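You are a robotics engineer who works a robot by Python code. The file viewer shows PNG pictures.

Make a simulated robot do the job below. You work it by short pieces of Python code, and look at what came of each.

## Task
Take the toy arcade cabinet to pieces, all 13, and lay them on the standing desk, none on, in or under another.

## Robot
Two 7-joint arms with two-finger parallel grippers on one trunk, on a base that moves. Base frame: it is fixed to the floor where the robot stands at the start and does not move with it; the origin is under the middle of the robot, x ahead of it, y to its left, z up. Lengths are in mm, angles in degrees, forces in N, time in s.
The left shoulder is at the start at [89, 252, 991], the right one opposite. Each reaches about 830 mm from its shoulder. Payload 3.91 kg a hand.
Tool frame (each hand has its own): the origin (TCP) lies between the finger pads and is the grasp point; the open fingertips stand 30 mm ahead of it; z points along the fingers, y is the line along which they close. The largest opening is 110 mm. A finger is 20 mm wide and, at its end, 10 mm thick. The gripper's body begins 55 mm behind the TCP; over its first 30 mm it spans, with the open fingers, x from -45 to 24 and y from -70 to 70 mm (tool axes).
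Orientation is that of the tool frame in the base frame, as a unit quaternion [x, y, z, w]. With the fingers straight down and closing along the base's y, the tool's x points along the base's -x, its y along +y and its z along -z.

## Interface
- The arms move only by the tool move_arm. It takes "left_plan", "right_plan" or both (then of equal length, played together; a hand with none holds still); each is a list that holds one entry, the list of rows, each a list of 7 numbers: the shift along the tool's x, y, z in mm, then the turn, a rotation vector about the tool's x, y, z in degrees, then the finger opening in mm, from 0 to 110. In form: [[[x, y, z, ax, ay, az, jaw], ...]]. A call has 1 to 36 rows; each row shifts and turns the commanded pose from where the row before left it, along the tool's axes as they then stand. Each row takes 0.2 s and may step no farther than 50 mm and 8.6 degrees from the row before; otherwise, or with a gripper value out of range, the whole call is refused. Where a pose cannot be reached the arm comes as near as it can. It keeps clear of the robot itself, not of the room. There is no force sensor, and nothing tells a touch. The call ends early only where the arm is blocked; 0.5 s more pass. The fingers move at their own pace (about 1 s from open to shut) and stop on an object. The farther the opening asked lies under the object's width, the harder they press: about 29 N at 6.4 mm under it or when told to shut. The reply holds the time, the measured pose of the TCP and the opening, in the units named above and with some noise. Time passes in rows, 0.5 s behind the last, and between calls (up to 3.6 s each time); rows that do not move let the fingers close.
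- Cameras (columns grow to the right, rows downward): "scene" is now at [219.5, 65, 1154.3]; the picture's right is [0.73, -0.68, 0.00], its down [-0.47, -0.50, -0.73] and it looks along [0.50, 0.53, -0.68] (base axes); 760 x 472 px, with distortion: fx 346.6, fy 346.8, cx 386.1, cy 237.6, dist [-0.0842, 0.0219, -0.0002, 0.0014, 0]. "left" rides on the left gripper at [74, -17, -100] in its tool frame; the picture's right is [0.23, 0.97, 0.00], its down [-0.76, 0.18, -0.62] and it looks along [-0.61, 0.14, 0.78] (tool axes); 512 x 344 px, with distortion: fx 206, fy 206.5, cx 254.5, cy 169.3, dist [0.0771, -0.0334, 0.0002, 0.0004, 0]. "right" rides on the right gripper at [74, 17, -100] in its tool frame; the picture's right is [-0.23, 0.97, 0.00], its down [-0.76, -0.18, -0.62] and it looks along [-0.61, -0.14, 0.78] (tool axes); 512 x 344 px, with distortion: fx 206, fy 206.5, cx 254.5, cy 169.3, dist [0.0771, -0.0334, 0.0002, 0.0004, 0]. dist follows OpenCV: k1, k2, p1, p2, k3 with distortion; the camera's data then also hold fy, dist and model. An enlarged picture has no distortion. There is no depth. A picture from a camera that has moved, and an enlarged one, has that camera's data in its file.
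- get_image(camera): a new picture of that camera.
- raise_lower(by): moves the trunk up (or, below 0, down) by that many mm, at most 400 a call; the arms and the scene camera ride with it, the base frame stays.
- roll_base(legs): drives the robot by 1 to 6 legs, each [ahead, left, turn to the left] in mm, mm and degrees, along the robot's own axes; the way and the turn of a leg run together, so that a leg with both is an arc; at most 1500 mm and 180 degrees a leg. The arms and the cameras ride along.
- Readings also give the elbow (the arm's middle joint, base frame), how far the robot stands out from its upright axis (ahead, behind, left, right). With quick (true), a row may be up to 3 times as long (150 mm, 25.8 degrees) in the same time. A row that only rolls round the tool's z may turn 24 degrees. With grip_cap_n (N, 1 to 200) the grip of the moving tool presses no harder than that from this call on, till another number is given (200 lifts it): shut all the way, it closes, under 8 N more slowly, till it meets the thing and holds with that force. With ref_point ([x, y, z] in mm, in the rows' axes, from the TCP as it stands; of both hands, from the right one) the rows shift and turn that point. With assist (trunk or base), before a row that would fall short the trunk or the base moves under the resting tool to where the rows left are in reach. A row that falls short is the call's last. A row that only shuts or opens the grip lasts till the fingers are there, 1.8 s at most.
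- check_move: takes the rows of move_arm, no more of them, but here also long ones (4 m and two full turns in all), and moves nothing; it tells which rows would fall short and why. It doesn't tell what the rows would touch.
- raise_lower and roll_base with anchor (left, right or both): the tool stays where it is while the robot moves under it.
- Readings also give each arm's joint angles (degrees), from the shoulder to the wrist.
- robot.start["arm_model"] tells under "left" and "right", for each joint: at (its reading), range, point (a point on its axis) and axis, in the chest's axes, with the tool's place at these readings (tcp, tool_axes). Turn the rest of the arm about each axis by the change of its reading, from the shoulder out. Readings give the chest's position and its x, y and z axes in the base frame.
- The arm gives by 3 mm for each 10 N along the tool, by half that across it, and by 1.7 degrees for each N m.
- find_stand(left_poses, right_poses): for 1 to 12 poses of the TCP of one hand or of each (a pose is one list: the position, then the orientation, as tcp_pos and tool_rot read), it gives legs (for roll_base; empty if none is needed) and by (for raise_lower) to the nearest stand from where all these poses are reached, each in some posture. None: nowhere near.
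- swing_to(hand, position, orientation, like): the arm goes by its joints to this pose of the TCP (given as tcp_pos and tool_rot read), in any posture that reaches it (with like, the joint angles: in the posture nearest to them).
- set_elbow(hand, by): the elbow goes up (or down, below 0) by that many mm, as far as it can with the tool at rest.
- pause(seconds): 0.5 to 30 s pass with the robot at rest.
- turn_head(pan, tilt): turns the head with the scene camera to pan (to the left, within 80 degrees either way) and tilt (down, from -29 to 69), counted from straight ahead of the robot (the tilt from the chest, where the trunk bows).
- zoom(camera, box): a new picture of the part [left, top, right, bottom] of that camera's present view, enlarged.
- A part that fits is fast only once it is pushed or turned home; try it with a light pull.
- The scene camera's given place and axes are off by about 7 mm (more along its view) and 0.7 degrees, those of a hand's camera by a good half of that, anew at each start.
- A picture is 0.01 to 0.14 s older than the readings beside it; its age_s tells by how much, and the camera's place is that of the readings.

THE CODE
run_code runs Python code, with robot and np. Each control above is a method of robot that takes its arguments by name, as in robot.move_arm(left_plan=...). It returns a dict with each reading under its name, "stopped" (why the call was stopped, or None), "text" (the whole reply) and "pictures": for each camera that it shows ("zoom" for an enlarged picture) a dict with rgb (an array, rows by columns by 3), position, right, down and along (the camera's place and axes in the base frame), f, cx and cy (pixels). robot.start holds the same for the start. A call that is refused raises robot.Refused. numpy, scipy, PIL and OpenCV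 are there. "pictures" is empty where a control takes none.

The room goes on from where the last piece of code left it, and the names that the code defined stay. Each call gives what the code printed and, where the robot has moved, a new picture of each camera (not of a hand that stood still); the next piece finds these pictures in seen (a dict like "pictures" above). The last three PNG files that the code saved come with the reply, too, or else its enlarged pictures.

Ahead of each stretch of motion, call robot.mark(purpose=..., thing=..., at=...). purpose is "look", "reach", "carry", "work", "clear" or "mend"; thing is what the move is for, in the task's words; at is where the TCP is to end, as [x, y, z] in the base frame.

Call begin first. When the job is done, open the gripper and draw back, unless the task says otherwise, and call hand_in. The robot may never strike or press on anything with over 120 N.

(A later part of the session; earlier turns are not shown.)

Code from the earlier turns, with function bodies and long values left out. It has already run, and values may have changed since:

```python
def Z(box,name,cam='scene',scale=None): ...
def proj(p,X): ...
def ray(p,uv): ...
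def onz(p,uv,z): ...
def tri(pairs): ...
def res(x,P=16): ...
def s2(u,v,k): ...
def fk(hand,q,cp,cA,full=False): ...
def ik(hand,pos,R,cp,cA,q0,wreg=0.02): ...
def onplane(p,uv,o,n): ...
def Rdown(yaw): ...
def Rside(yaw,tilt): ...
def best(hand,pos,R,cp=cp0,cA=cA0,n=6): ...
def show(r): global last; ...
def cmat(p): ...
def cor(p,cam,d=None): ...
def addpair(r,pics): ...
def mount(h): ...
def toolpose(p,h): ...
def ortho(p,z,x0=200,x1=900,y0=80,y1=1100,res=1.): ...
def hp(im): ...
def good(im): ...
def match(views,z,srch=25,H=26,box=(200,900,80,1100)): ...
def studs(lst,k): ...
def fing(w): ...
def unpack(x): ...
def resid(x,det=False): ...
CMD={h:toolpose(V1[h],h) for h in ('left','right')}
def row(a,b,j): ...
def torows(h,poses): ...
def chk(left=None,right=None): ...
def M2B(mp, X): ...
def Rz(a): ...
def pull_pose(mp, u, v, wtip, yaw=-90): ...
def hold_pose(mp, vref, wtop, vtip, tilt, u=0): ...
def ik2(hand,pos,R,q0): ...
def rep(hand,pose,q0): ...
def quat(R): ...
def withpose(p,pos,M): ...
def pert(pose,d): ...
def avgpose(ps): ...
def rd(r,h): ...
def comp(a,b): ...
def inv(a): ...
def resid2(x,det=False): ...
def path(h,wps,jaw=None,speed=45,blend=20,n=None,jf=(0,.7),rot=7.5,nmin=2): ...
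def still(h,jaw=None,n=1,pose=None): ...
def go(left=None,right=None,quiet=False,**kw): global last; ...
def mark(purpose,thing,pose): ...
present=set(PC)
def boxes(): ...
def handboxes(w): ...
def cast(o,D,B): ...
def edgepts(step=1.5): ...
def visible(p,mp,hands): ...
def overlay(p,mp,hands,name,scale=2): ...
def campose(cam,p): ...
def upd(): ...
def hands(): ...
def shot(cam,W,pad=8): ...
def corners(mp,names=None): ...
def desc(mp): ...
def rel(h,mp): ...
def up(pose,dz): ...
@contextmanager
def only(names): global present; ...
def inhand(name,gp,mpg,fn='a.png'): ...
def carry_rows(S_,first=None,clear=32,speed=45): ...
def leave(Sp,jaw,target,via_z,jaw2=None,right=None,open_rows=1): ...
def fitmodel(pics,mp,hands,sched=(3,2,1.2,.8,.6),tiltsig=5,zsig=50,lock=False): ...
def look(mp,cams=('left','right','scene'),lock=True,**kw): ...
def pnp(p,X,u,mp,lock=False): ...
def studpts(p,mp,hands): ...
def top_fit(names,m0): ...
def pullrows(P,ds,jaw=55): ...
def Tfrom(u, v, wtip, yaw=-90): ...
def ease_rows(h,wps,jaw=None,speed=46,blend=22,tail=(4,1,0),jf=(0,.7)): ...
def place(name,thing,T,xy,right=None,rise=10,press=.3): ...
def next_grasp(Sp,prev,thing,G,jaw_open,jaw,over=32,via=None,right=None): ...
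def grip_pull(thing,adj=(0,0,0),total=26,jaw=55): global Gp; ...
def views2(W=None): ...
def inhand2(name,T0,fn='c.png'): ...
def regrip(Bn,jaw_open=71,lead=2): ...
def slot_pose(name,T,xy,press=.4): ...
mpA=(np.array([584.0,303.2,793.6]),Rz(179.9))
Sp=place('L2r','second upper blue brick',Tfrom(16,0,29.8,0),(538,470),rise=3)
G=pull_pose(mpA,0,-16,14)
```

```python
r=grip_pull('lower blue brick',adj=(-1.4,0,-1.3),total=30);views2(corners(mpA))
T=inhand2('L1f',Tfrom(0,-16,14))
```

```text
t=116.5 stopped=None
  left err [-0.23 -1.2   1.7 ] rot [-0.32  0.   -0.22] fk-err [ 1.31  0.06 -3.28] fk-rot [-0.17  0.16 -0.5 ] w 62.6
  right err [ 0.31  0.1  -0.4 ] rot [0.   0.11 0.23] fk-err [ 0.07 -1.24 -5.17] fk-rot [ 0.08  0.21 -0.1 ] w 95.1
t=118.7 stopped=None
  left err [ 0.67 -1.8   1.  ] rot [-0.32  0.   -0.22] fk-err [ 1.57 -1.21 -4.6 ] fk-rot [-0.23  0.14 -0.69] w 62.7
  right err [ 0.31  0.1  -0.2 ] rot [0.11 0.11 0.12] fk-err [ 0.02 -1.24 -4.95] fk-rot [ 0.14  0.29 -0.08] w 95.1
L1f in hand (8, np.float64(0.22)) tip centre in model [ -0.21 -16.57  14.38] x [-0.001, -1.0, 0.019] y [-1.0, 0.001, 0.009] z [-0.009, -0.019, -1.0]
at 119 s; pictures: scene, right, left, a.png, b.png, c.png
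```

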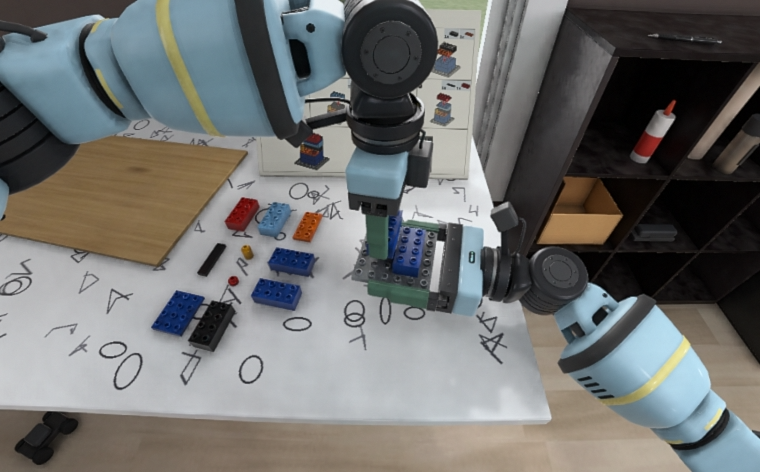

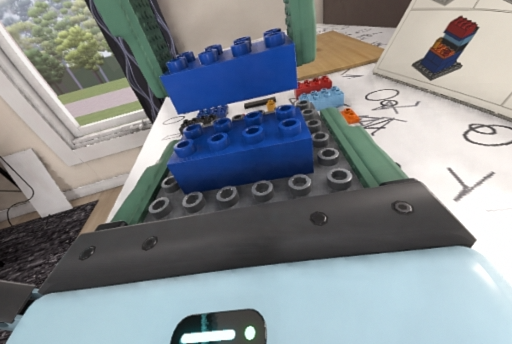

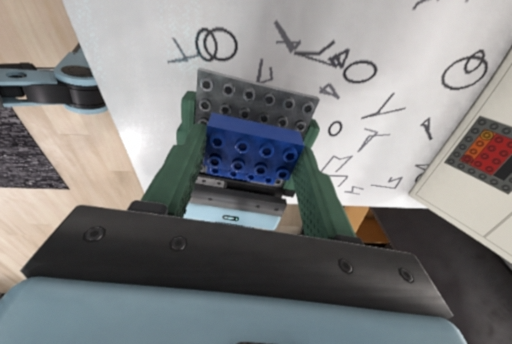

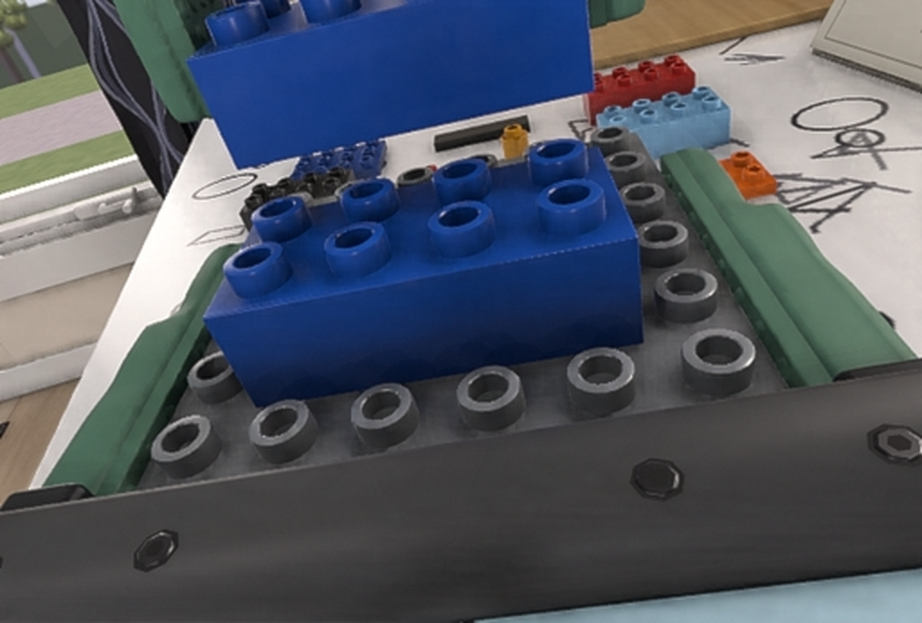

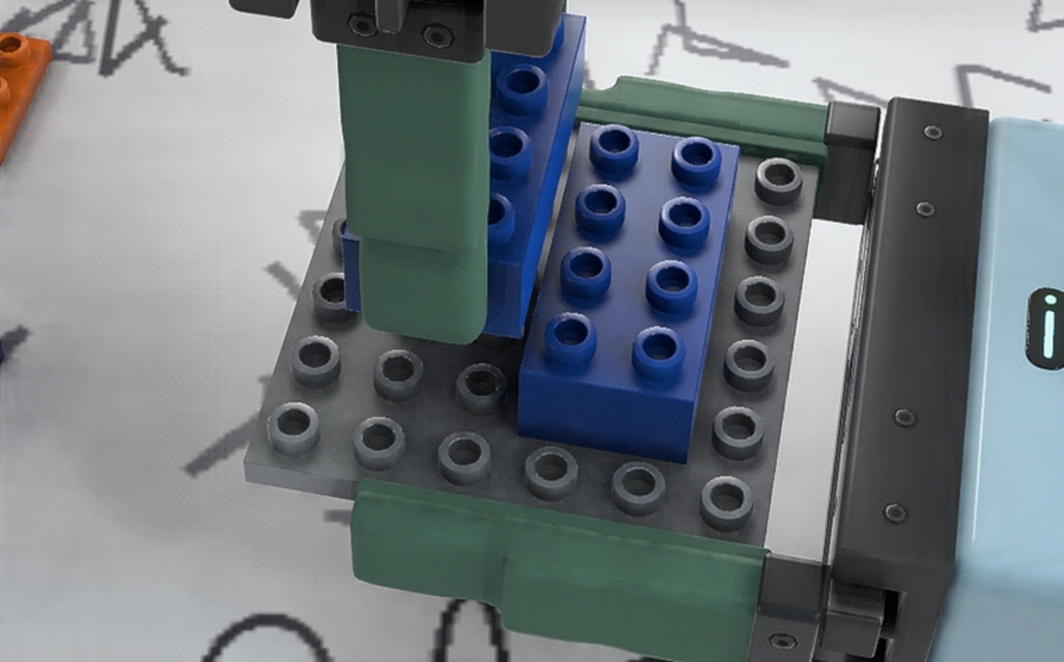

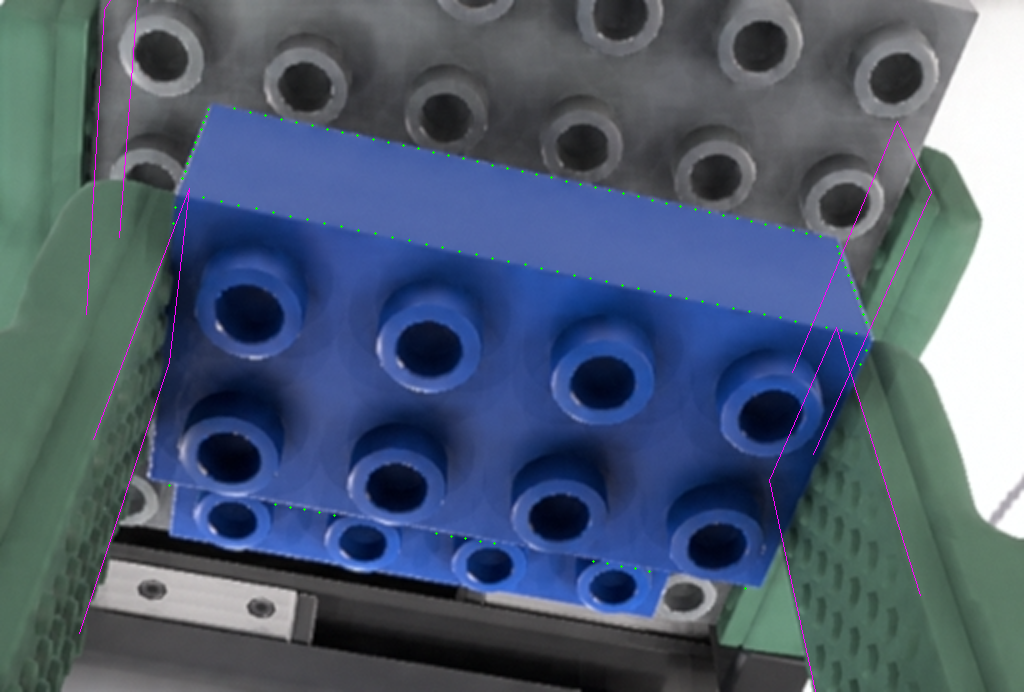

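```python
present.discard('L1f')
mpA=(np.array([583.6,303.2,793.2]),Rz(179.9))
Sp=place('L1f','lower blue brick',Tfrom(0,-16.3,14.3),(685,418),rise=5)
G=pull_pose(mpA,0,16,14)
next_grasp(Sp,'lower blue brick','last blue brick',G,74,74,over=36)
o=look(mpA,lock=False)
```

```text
t=120.9 stopped=None
  left err [ 0.  -0.3  0.7] rot [-0.   -0.32  0.08] fk-err [ 1.07 -1.93 -4.55] fk-rot [-0.13 -0.03 -0.3 ] w 62.7
  right err [ 0.11  0.1  -0.2 ] rot [0.11 0.11 0.12] fk-err [ 0.07 -1.24 -5.17] fk-rot [ 0.08  0.21 -0.1 ] w 95.1
t=124.0 stopped=None
  left err [ 0.23 -1.1  -0.7 ] rot [-0.   -0.32  0.1 ] fk-err [ 0.57 -0.97  1.8 ] fk-rot [-0.17 -0.41 -0.1 ] w 74.5
  right err [ 0.31 -0.   -0.1 ] rot [0.06 0.06 0.29] fk-err [-0.11 -1.3   1.8 ] fk-rot [ 0.14 -0.04 -0.09] w 95.1
joint pos [583.29 302.51 794.11] tilt [0.28 0.77] yaw 179.86 (575, 0.147, 0.68)
     left tip centre in model [-0.79 16.37 12.03] x [0.003, -1.0, 0.013] y [-1.0, -0.002, 0.01] z [-0.01, -0.013, -1.0] | TP-CMD [ 0.38 -0.88 -0.84]
     right tip centre in model [ -0.89 -26.81  -0.61] x [0.005, 0.014, 1.0] y [-1.0, -0.005, 0.005] z [0.005, -1.0, 0.014] | TP-CMD [ 1.01 -0.79 -0.18]
left pos [583.15 302.37 793.96] tilt [0.75 0.65] yaw 179.52 (320, 0.06, 0.82) tip centre in model [-0.92 16.2  12.23] x [0.
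right pos [584.3  303.86 793.62] tilt [0.35 0.27] yaw 180.06 (91, 0.055, 0.8) tip centre in model [  0.03 -25.45  -0.36] x 
scene pos [584.67 302.86 792.19] tilt [-0.22  0.28] yaw 179.92 (181, 0.015, 0.99)
at 124 s; pictures: scene, right, left, a.png, b.png, c.png
```

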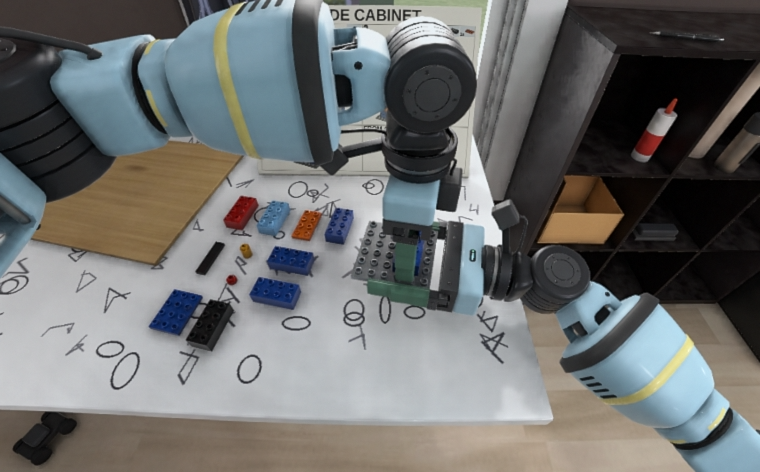

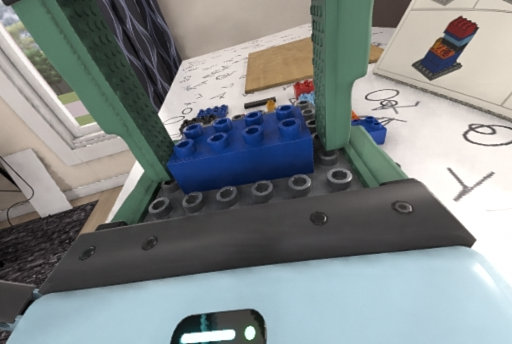

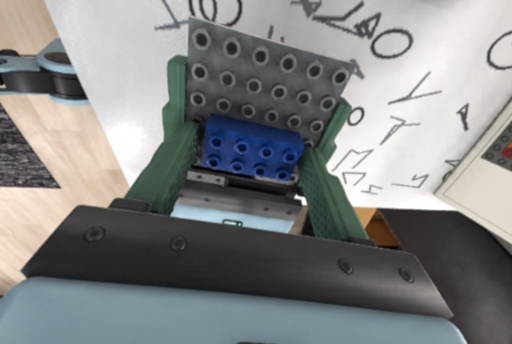

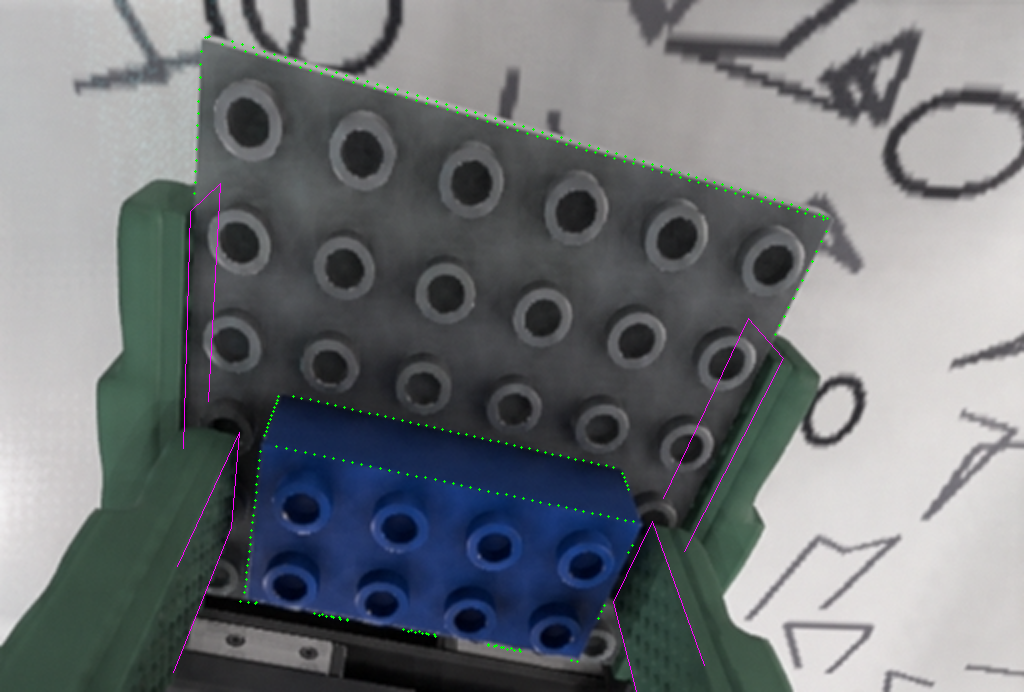

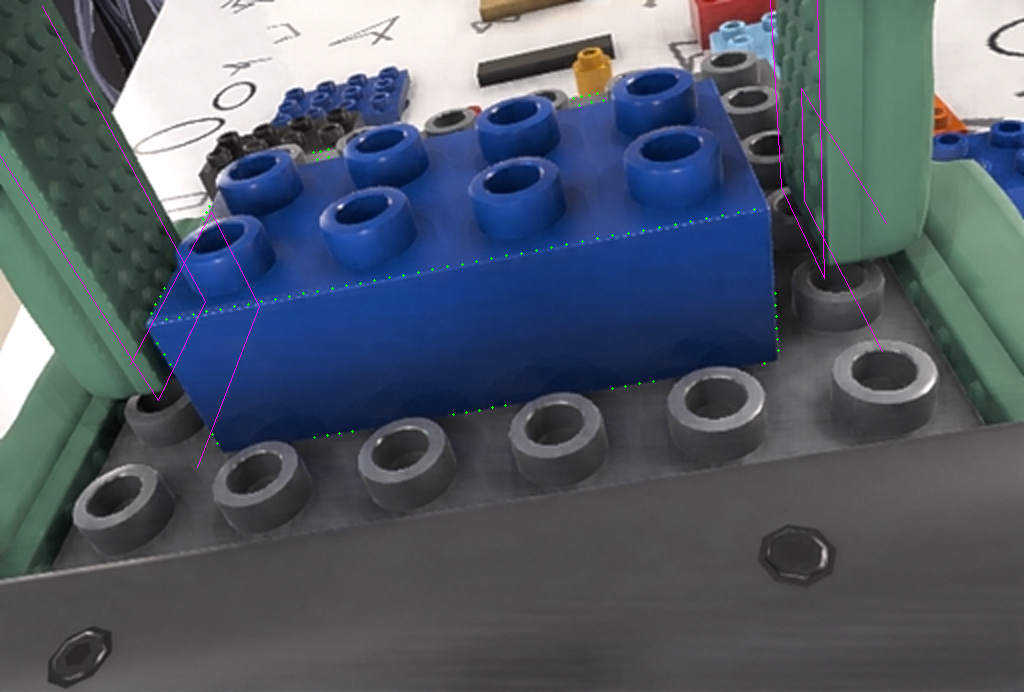

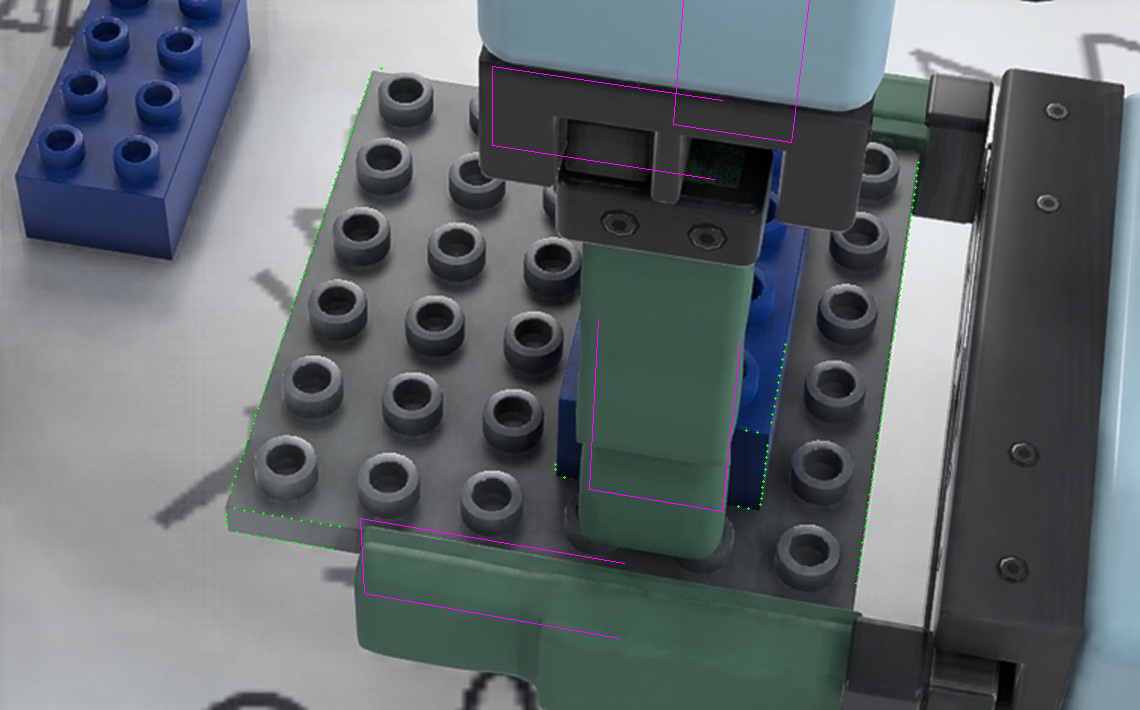

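```python
r=grip_pull('last blue brick',adj=(-.6,0,.7),total=28);views2(corners(mpA))
T=inhand2('L1b',Tfrom(0,16,13.2))
```

```text
t=124.7 stopped=None
  left err [-0.17 -0.9   1.1 ] rot [-0.   -0.32  0.18] fk-err [ 0.67 -0.83  2.45] fk-rot [-0.13 -0.3  -0.11] w 62.7
  right err [ 0.51 -0.   -0.1 ] rot [0.11 0.11 0.12] fk-err [ 0.42 -1.53  1.26] fk-rot [ 0.09  0.01 -0.16] w 95.1
t=127.2 stopped=None
  left err [-0.07  0.9  -0.1 ] rot [-0.   -0.32  0.1 ] fk-err [0.11 0.08 0.87] fk-rot [-0.17 -0.32 -0.1 ] w 62.7
  right err [ 0.21  0.1  -0.2 ] rot [0.06 0.06 0.06] fk-err [-0.11 -1.3   1.8 ] fk-rot [ 0.14 -0.04 -0.09] w 95.1
L1b in hand (8, np.float64(0.33)) tip centre in model [-0.33 16.09 14.68] x [0.011, -1.0, 0.017] y [-1.0, -0.011, 0.021] z [-0.021, -0.017, -1.0]
at 127 s; pictures: scene, right, left, a.png, b.png, c.png
```

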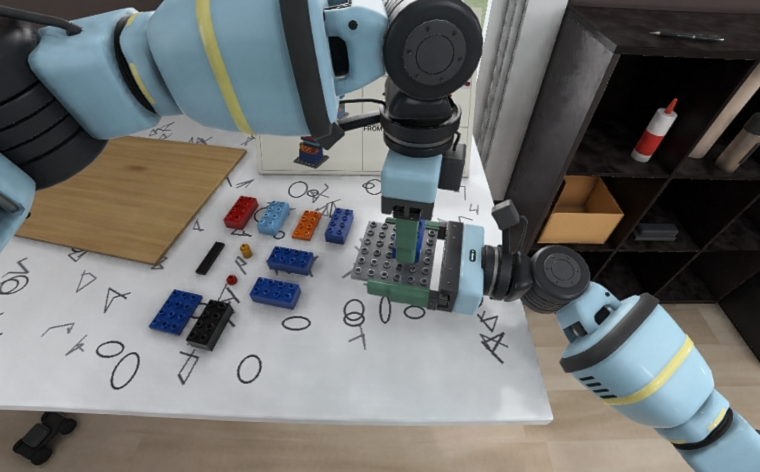

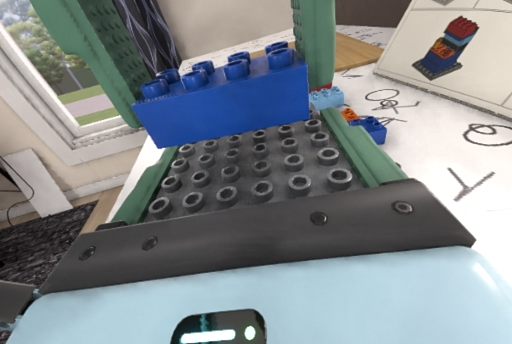

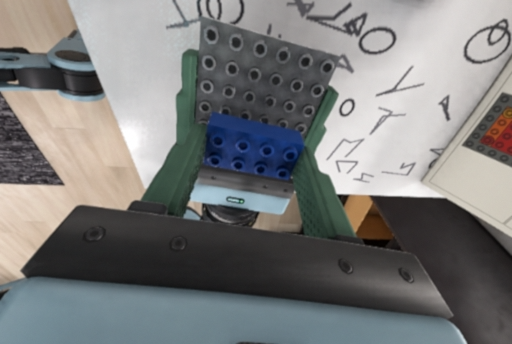

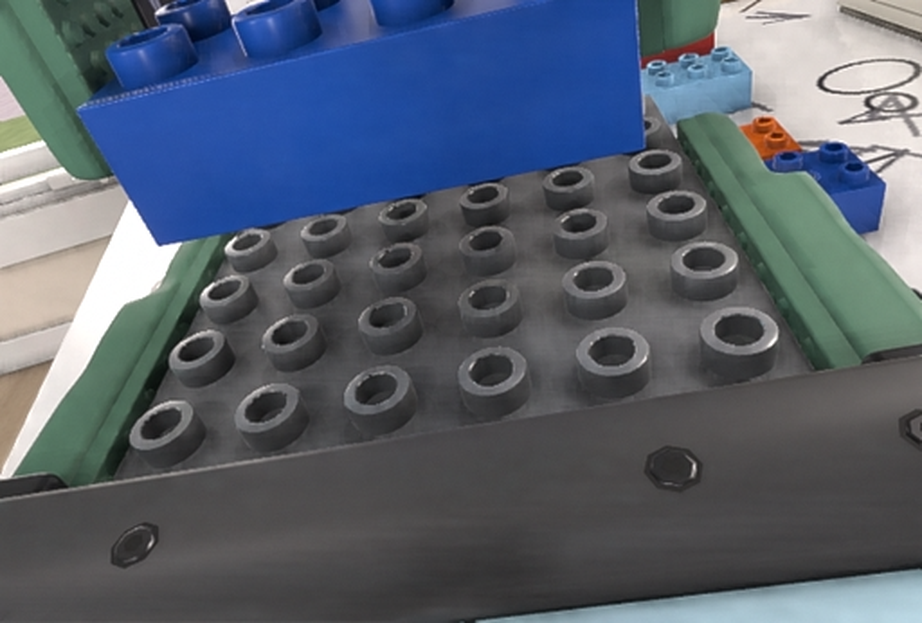

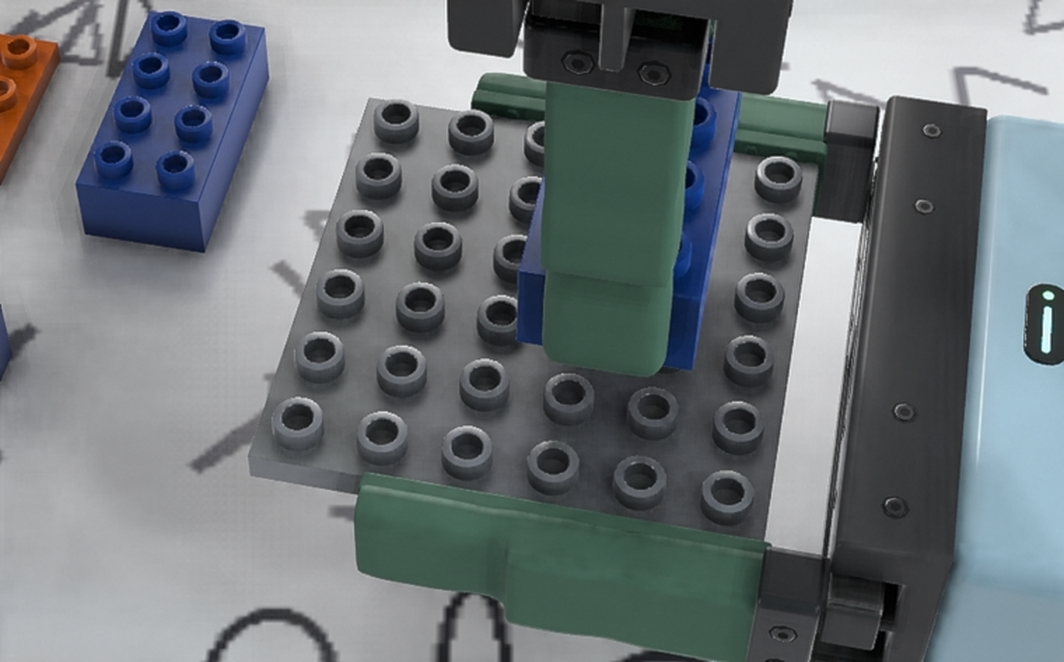

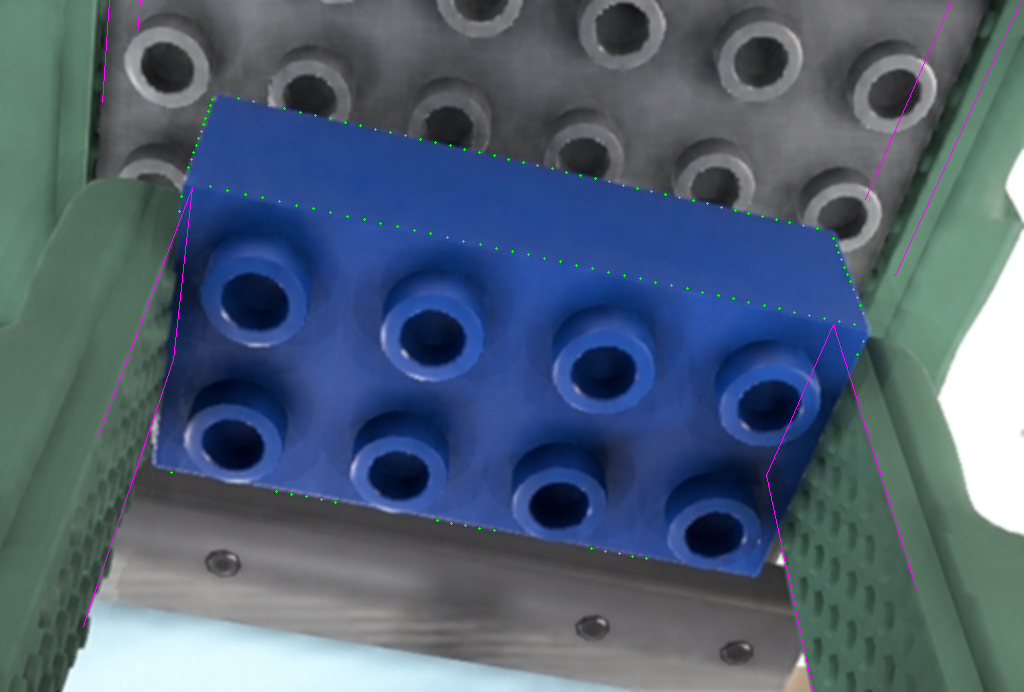

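```python
present.discard('L1b')
r=chk([(*slot_pose('L1b',T,(462,462)),55)]);assert 'every row is in reach' in r['text']
Sp=place('L1b','last blue brick',Tfrom(0,16.1,14.4),(462,462),rise=6)
mpA=(np.array([583.8,303.0,793.4]),Rz(179.9))
G=pull_pose(mpA,0,-43,1.3)
next_grasp(Sp,'last blue brick','base plate',G,74,110,over=36)
o=look(mpA,lock=True)
```

```text
every row is in reach
t=129.7 stopped=None
  left err [0.2 0.8 0.6] rot [-0.24 -0.4  -0.08] fk-err [1.16 0.18 2.66] fk-rot [-0.21 -0.49 -0.23] w 62.7
  right err [-0.09 -0.    0.  ] rot [ 0.11 -0.    0.23] fk-err [-0.11 -1.3   1.8 ] fk-rot [ 0.14 -0.04 -0.09] w 95.1
t=133.0 stopped=None
  left err [-0.98 -0.9  -0.5 ] rot [-0.08 -0.24  0.1 ] fk-err [-0.52 -0.9   2.43] fk-rot [ 0.02 -0.14 -0.18] w 109.5
  right err [ 0.31  0.1  -0.2 ] rot [ 0.11 -0.    0.23] fk-err [-0.11 -1.3   1.8 ] fk-rot [ 0.14 -0.04 -0.09] w 95.1
joint pos [582.67 302.82 793.79] tilt [0. 0.] yaw 180.03 (257, 0.068, 0.9)
     left tip centre in model [ -0.13 -42.38   0.99] x [-0.0, -1.0, 0.0] y [-1.0, 0.0, 0.002] z [-0.002, -0.0, -1.0] | TP-CMD [-1.16 -0.8   0.08]
     right tip centre in model [ -1.58 -26.54  -0.73] x [0.001, 0.001, 1.0] y [-1.0, -0.001, 0.001] z [0.001, -1.0, 0.001] | TP-CMD [ 0.99 -0.74 -0.28]
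left pos [582.69 302.44 793.2 ] tilt [0. 0.] yaw 180.08 (157, 0.042, 0.99) tip centre in model [ -0.15 -42.76   1.58] x 
right pos [583.58 303.58 793.44] tilt [0. 0.] yaw 179.36 (32, 0.042, 1.0) tip centre in model [ -0.37 -25.79  -0.38] x 
scene pos [585.94 302.78 789.89] tilt [0. 0.] yaw 179.99 (70, 0.004, 1.0)
at 133 s; pictures: scene, left, a.png, b.png, c.png
```

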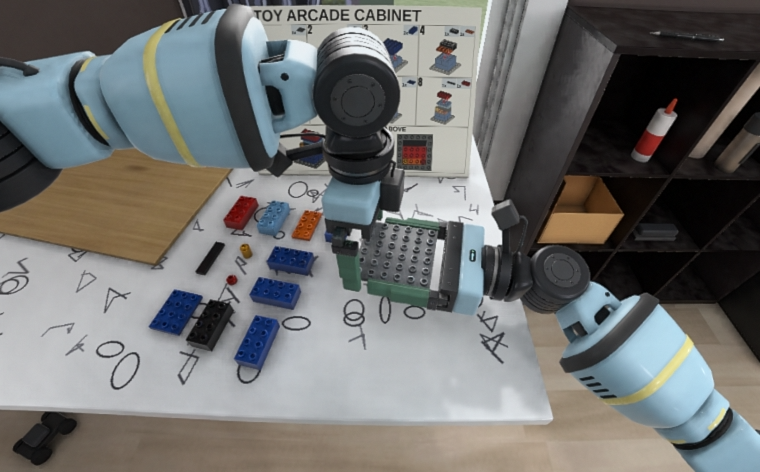

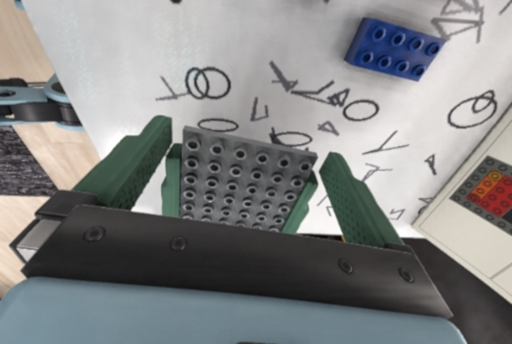

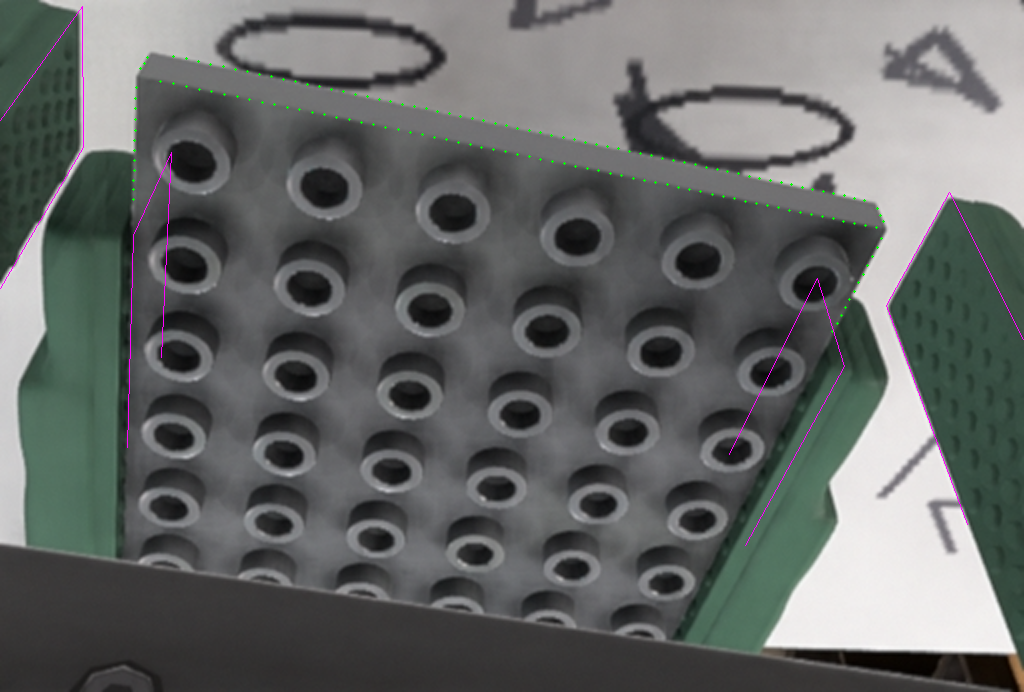

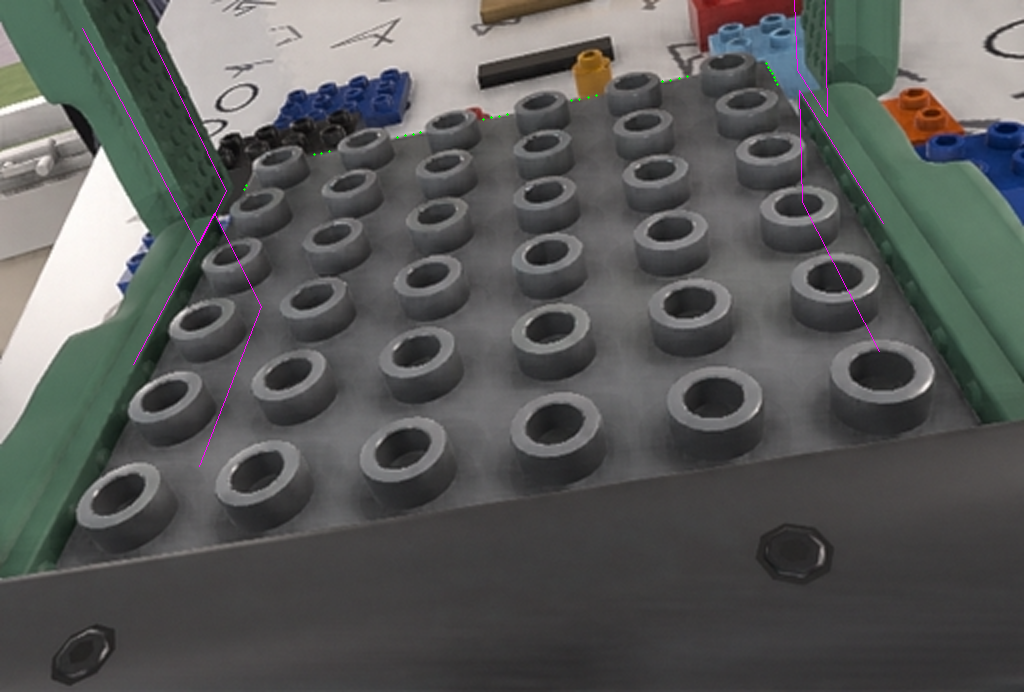

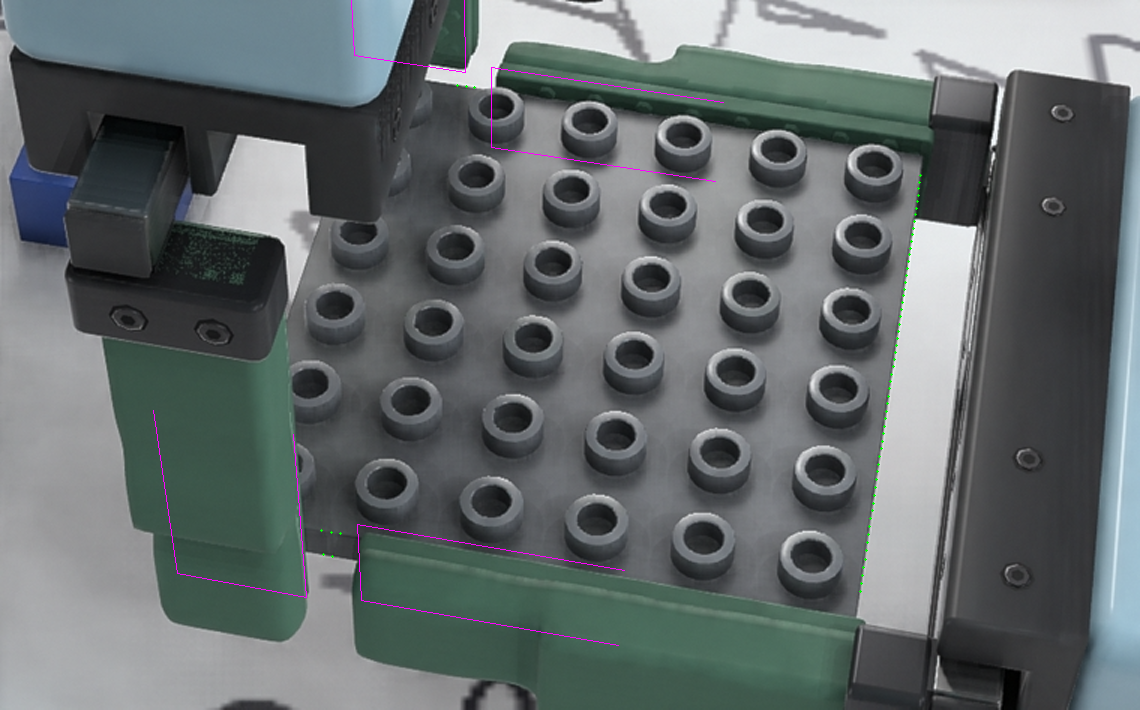

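```python
a=CMD['left'];G=(a[0]+[0,-2.3,-.4],a[1])
mark('reach','base plate',G)
r=go(left=[(*G,110),(*G,86)])
assert 92<r['left_width']<97
b=CMD['right'];Rb=(b[0]+[0,-135,25],b[1])
mark('clear','base plate',Rb)
go(right=still('right',110),quiet=True)
r=go(right=path('right',[(b[0]+[0,-85,0],b[1]),Rb],speed=40))
T=inhand2('base',Tfrom(0,-40.3,1.0))
views2(corners(mpA))
```

```text
t=133.6 stopped=None
  left err [-0.58 -0.5  -0.5 ] rot [-0.   -0.16  0.1 ] fk-err [ 0.29 -0.42  2.11] fk-rot [-0.04 -0.17 -0.18] w 94.2
  right err [ 0.41  0.1  -0.2 ] rot [0.11 0.11 0.12] fk-err [ 0.42 -1.53  1.26] fk-rot [ 0.09  0.01 -0.16] w 95.1
t=135.8 stopped=None
  left err [-0.38 -0.5  -0.9 ] rot [-0.   -0.16  0.1 ] fk-err [ 0.25 -0.76 -1.33] fk-rot [ 0.01 -0.03 -0.17] w 94.2
  right err [-0.19  1.3   0.2 ] rot [0.11 0.11 0.12] fk-err [-0.73  0.92  0.01] fk-rot [ 0.07  0.1  -0.14] w 110.2
base in hand (24, np.float64(0.17)) tip centre in model [ -0.2  -40.54   0.48] x [-0.001, -1.0, 0.007] y [-1.0, 0.001, 0.001] z [-0.001, -0.007, -1.0]
at 136 s; pictures: scene, right, left, c.png, a.png, b.png
```

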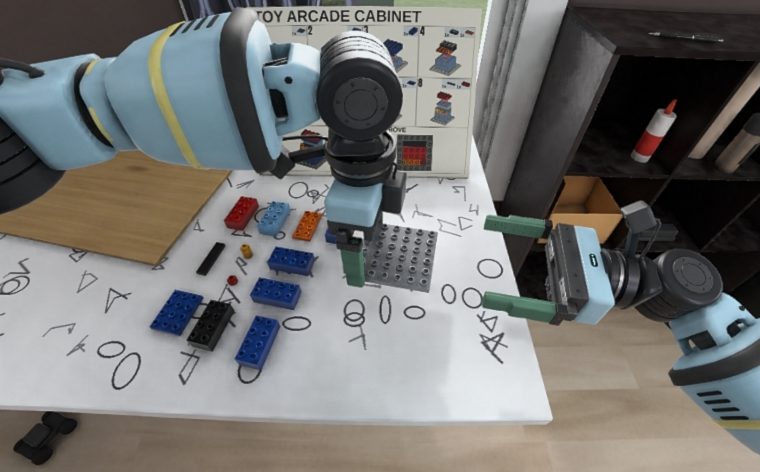

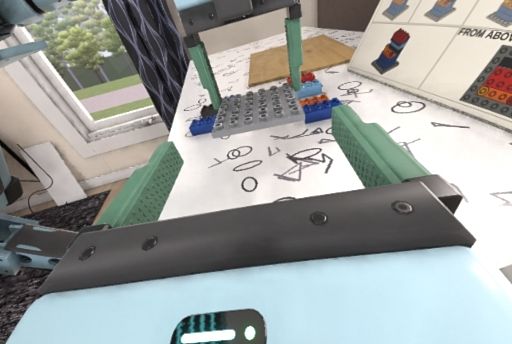

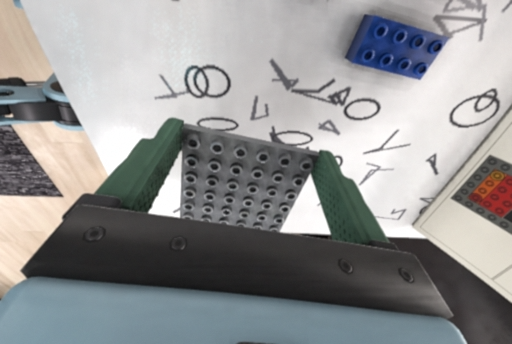

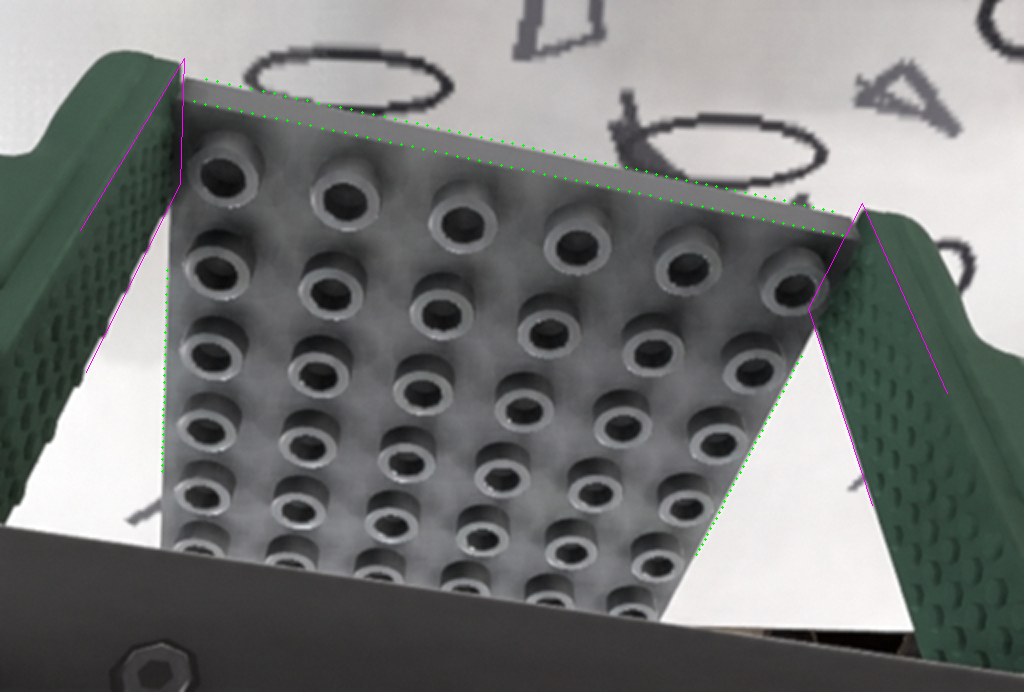

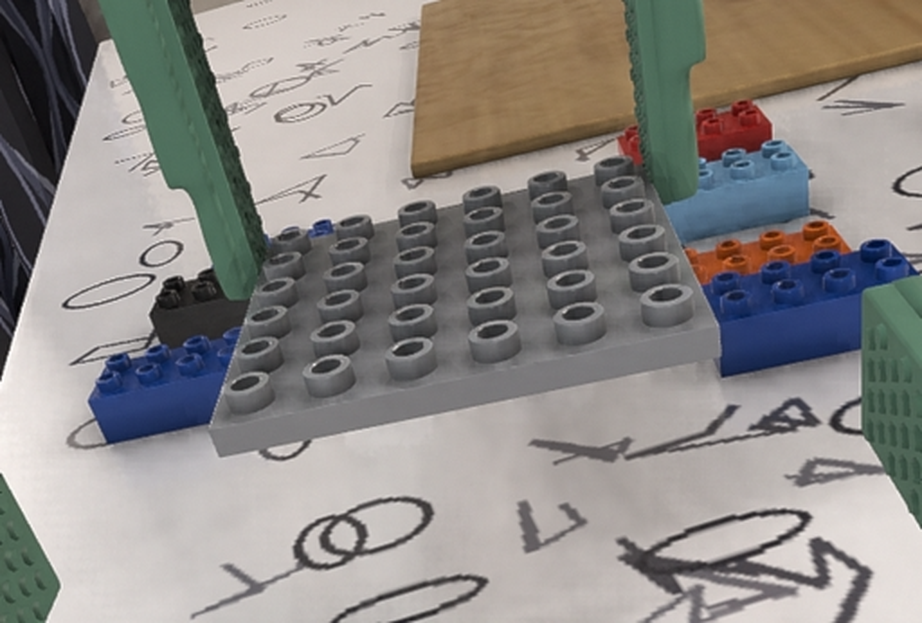

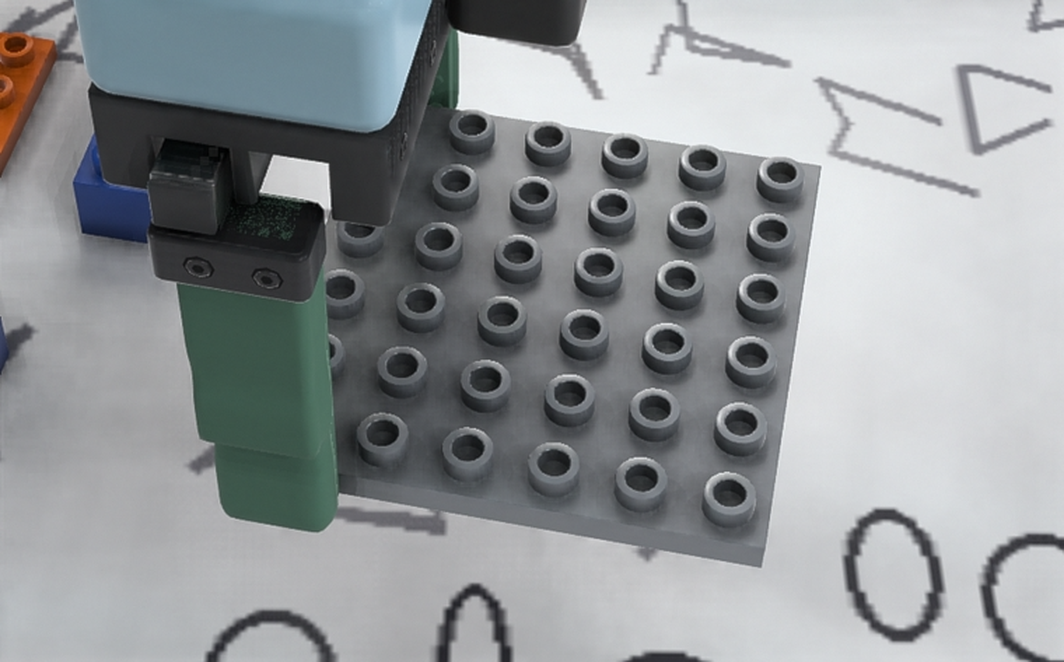

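```python
Sp=slot_pose('base',Tfrom(0,-40.5,0.9),(584,303),press=.1)
mark('carry','base plate',Sp)
go(left=ease_rows('left',[Sp],speed=28))
E=(Sp[0]+[20,30,190],Sp[1])
mark('clear','base plate',E)
go(left=still('left',110),quiet=True)
go(left=path('left',[up(Sp,60),E],speed=45))
a=Z([135,175,460,385],'a.png',scale=1.9)
a=Z([180,0,500,200],'b.png',scale=1.3)
```

```text
t=137.4 stopped=None
  left err [ 0.4  0.5 -0.2] rot [-0.   -0.32  0.  ] fk-err [ 1.07 -0.42 -2.82] fk-rot [ 0.02 -0.01 -0.23] w 94.2
  right err [-0.09  1.5  -0.1 ] rot [0.06 0.06 0.18] fk-err [-0.46  1.34 -2.4 ] fk-rot [ 0.13  0.17 -0.15] w 110.2
t=139.8 stopped=None
  left err [-0.4 -1.4  0.8] rot [-0.08 -0.24 -0.08] fk-err [ 0.79 -1.96 -2.52] fk-rot [-0.09 -0.01 -0.26] w 109.5
  right err [-0.09  1.6  -0.2 ] rot [ 0.11  0.11 -0.11] fk-err [-0.46  1.34 -2.4 ] fk-rot [ 0.13  0.17 -0.15] w 110.2
at 140 s; pictures: scene, right, left, a.png, b.png
```

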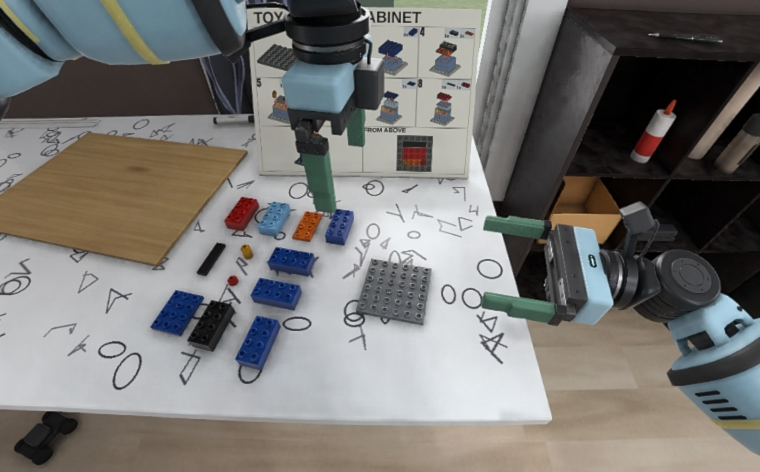

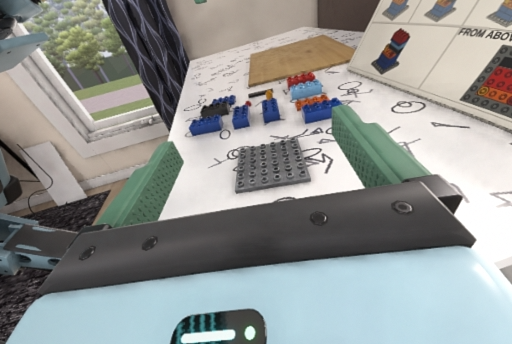

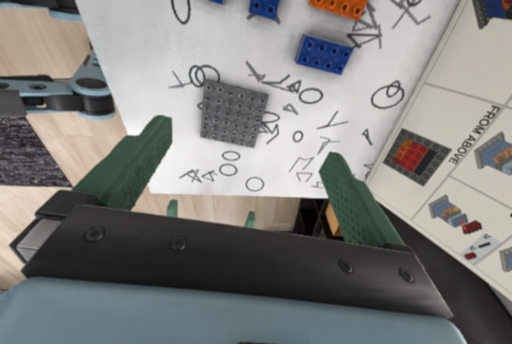

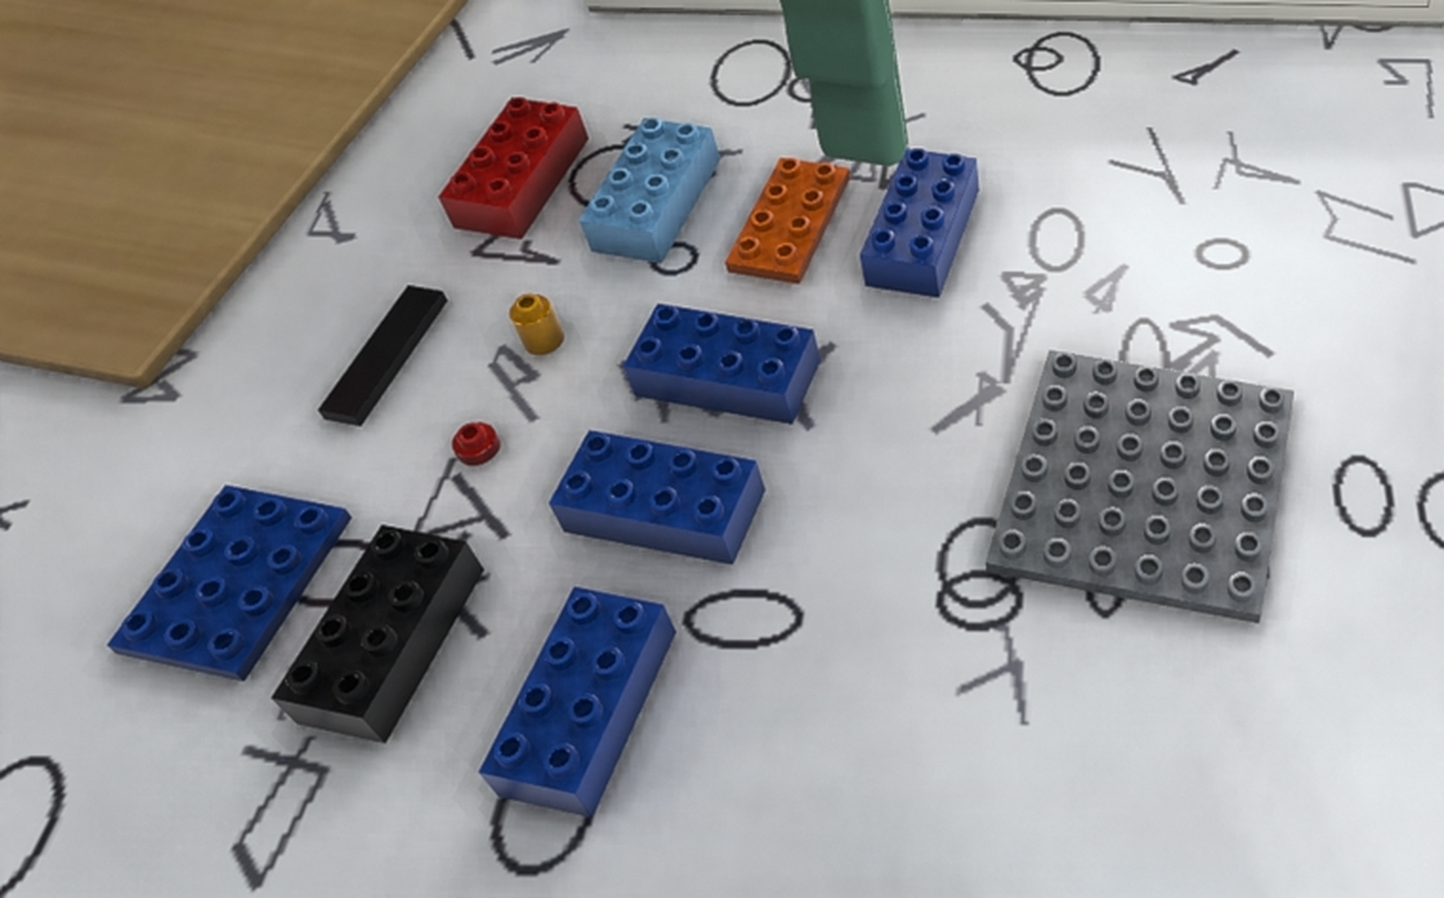

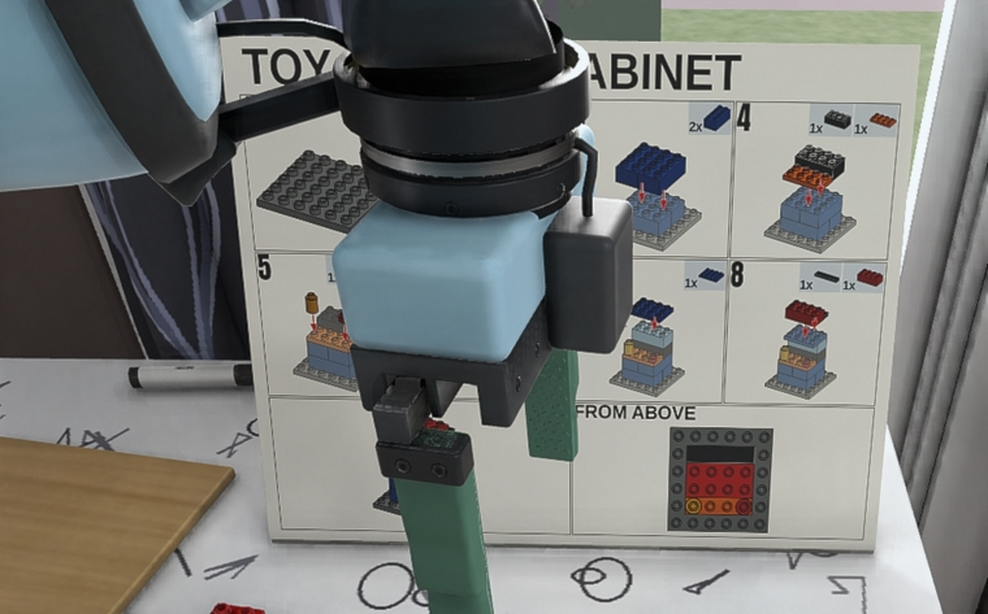

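Request:
hand_in()

```text
Handed in.
```

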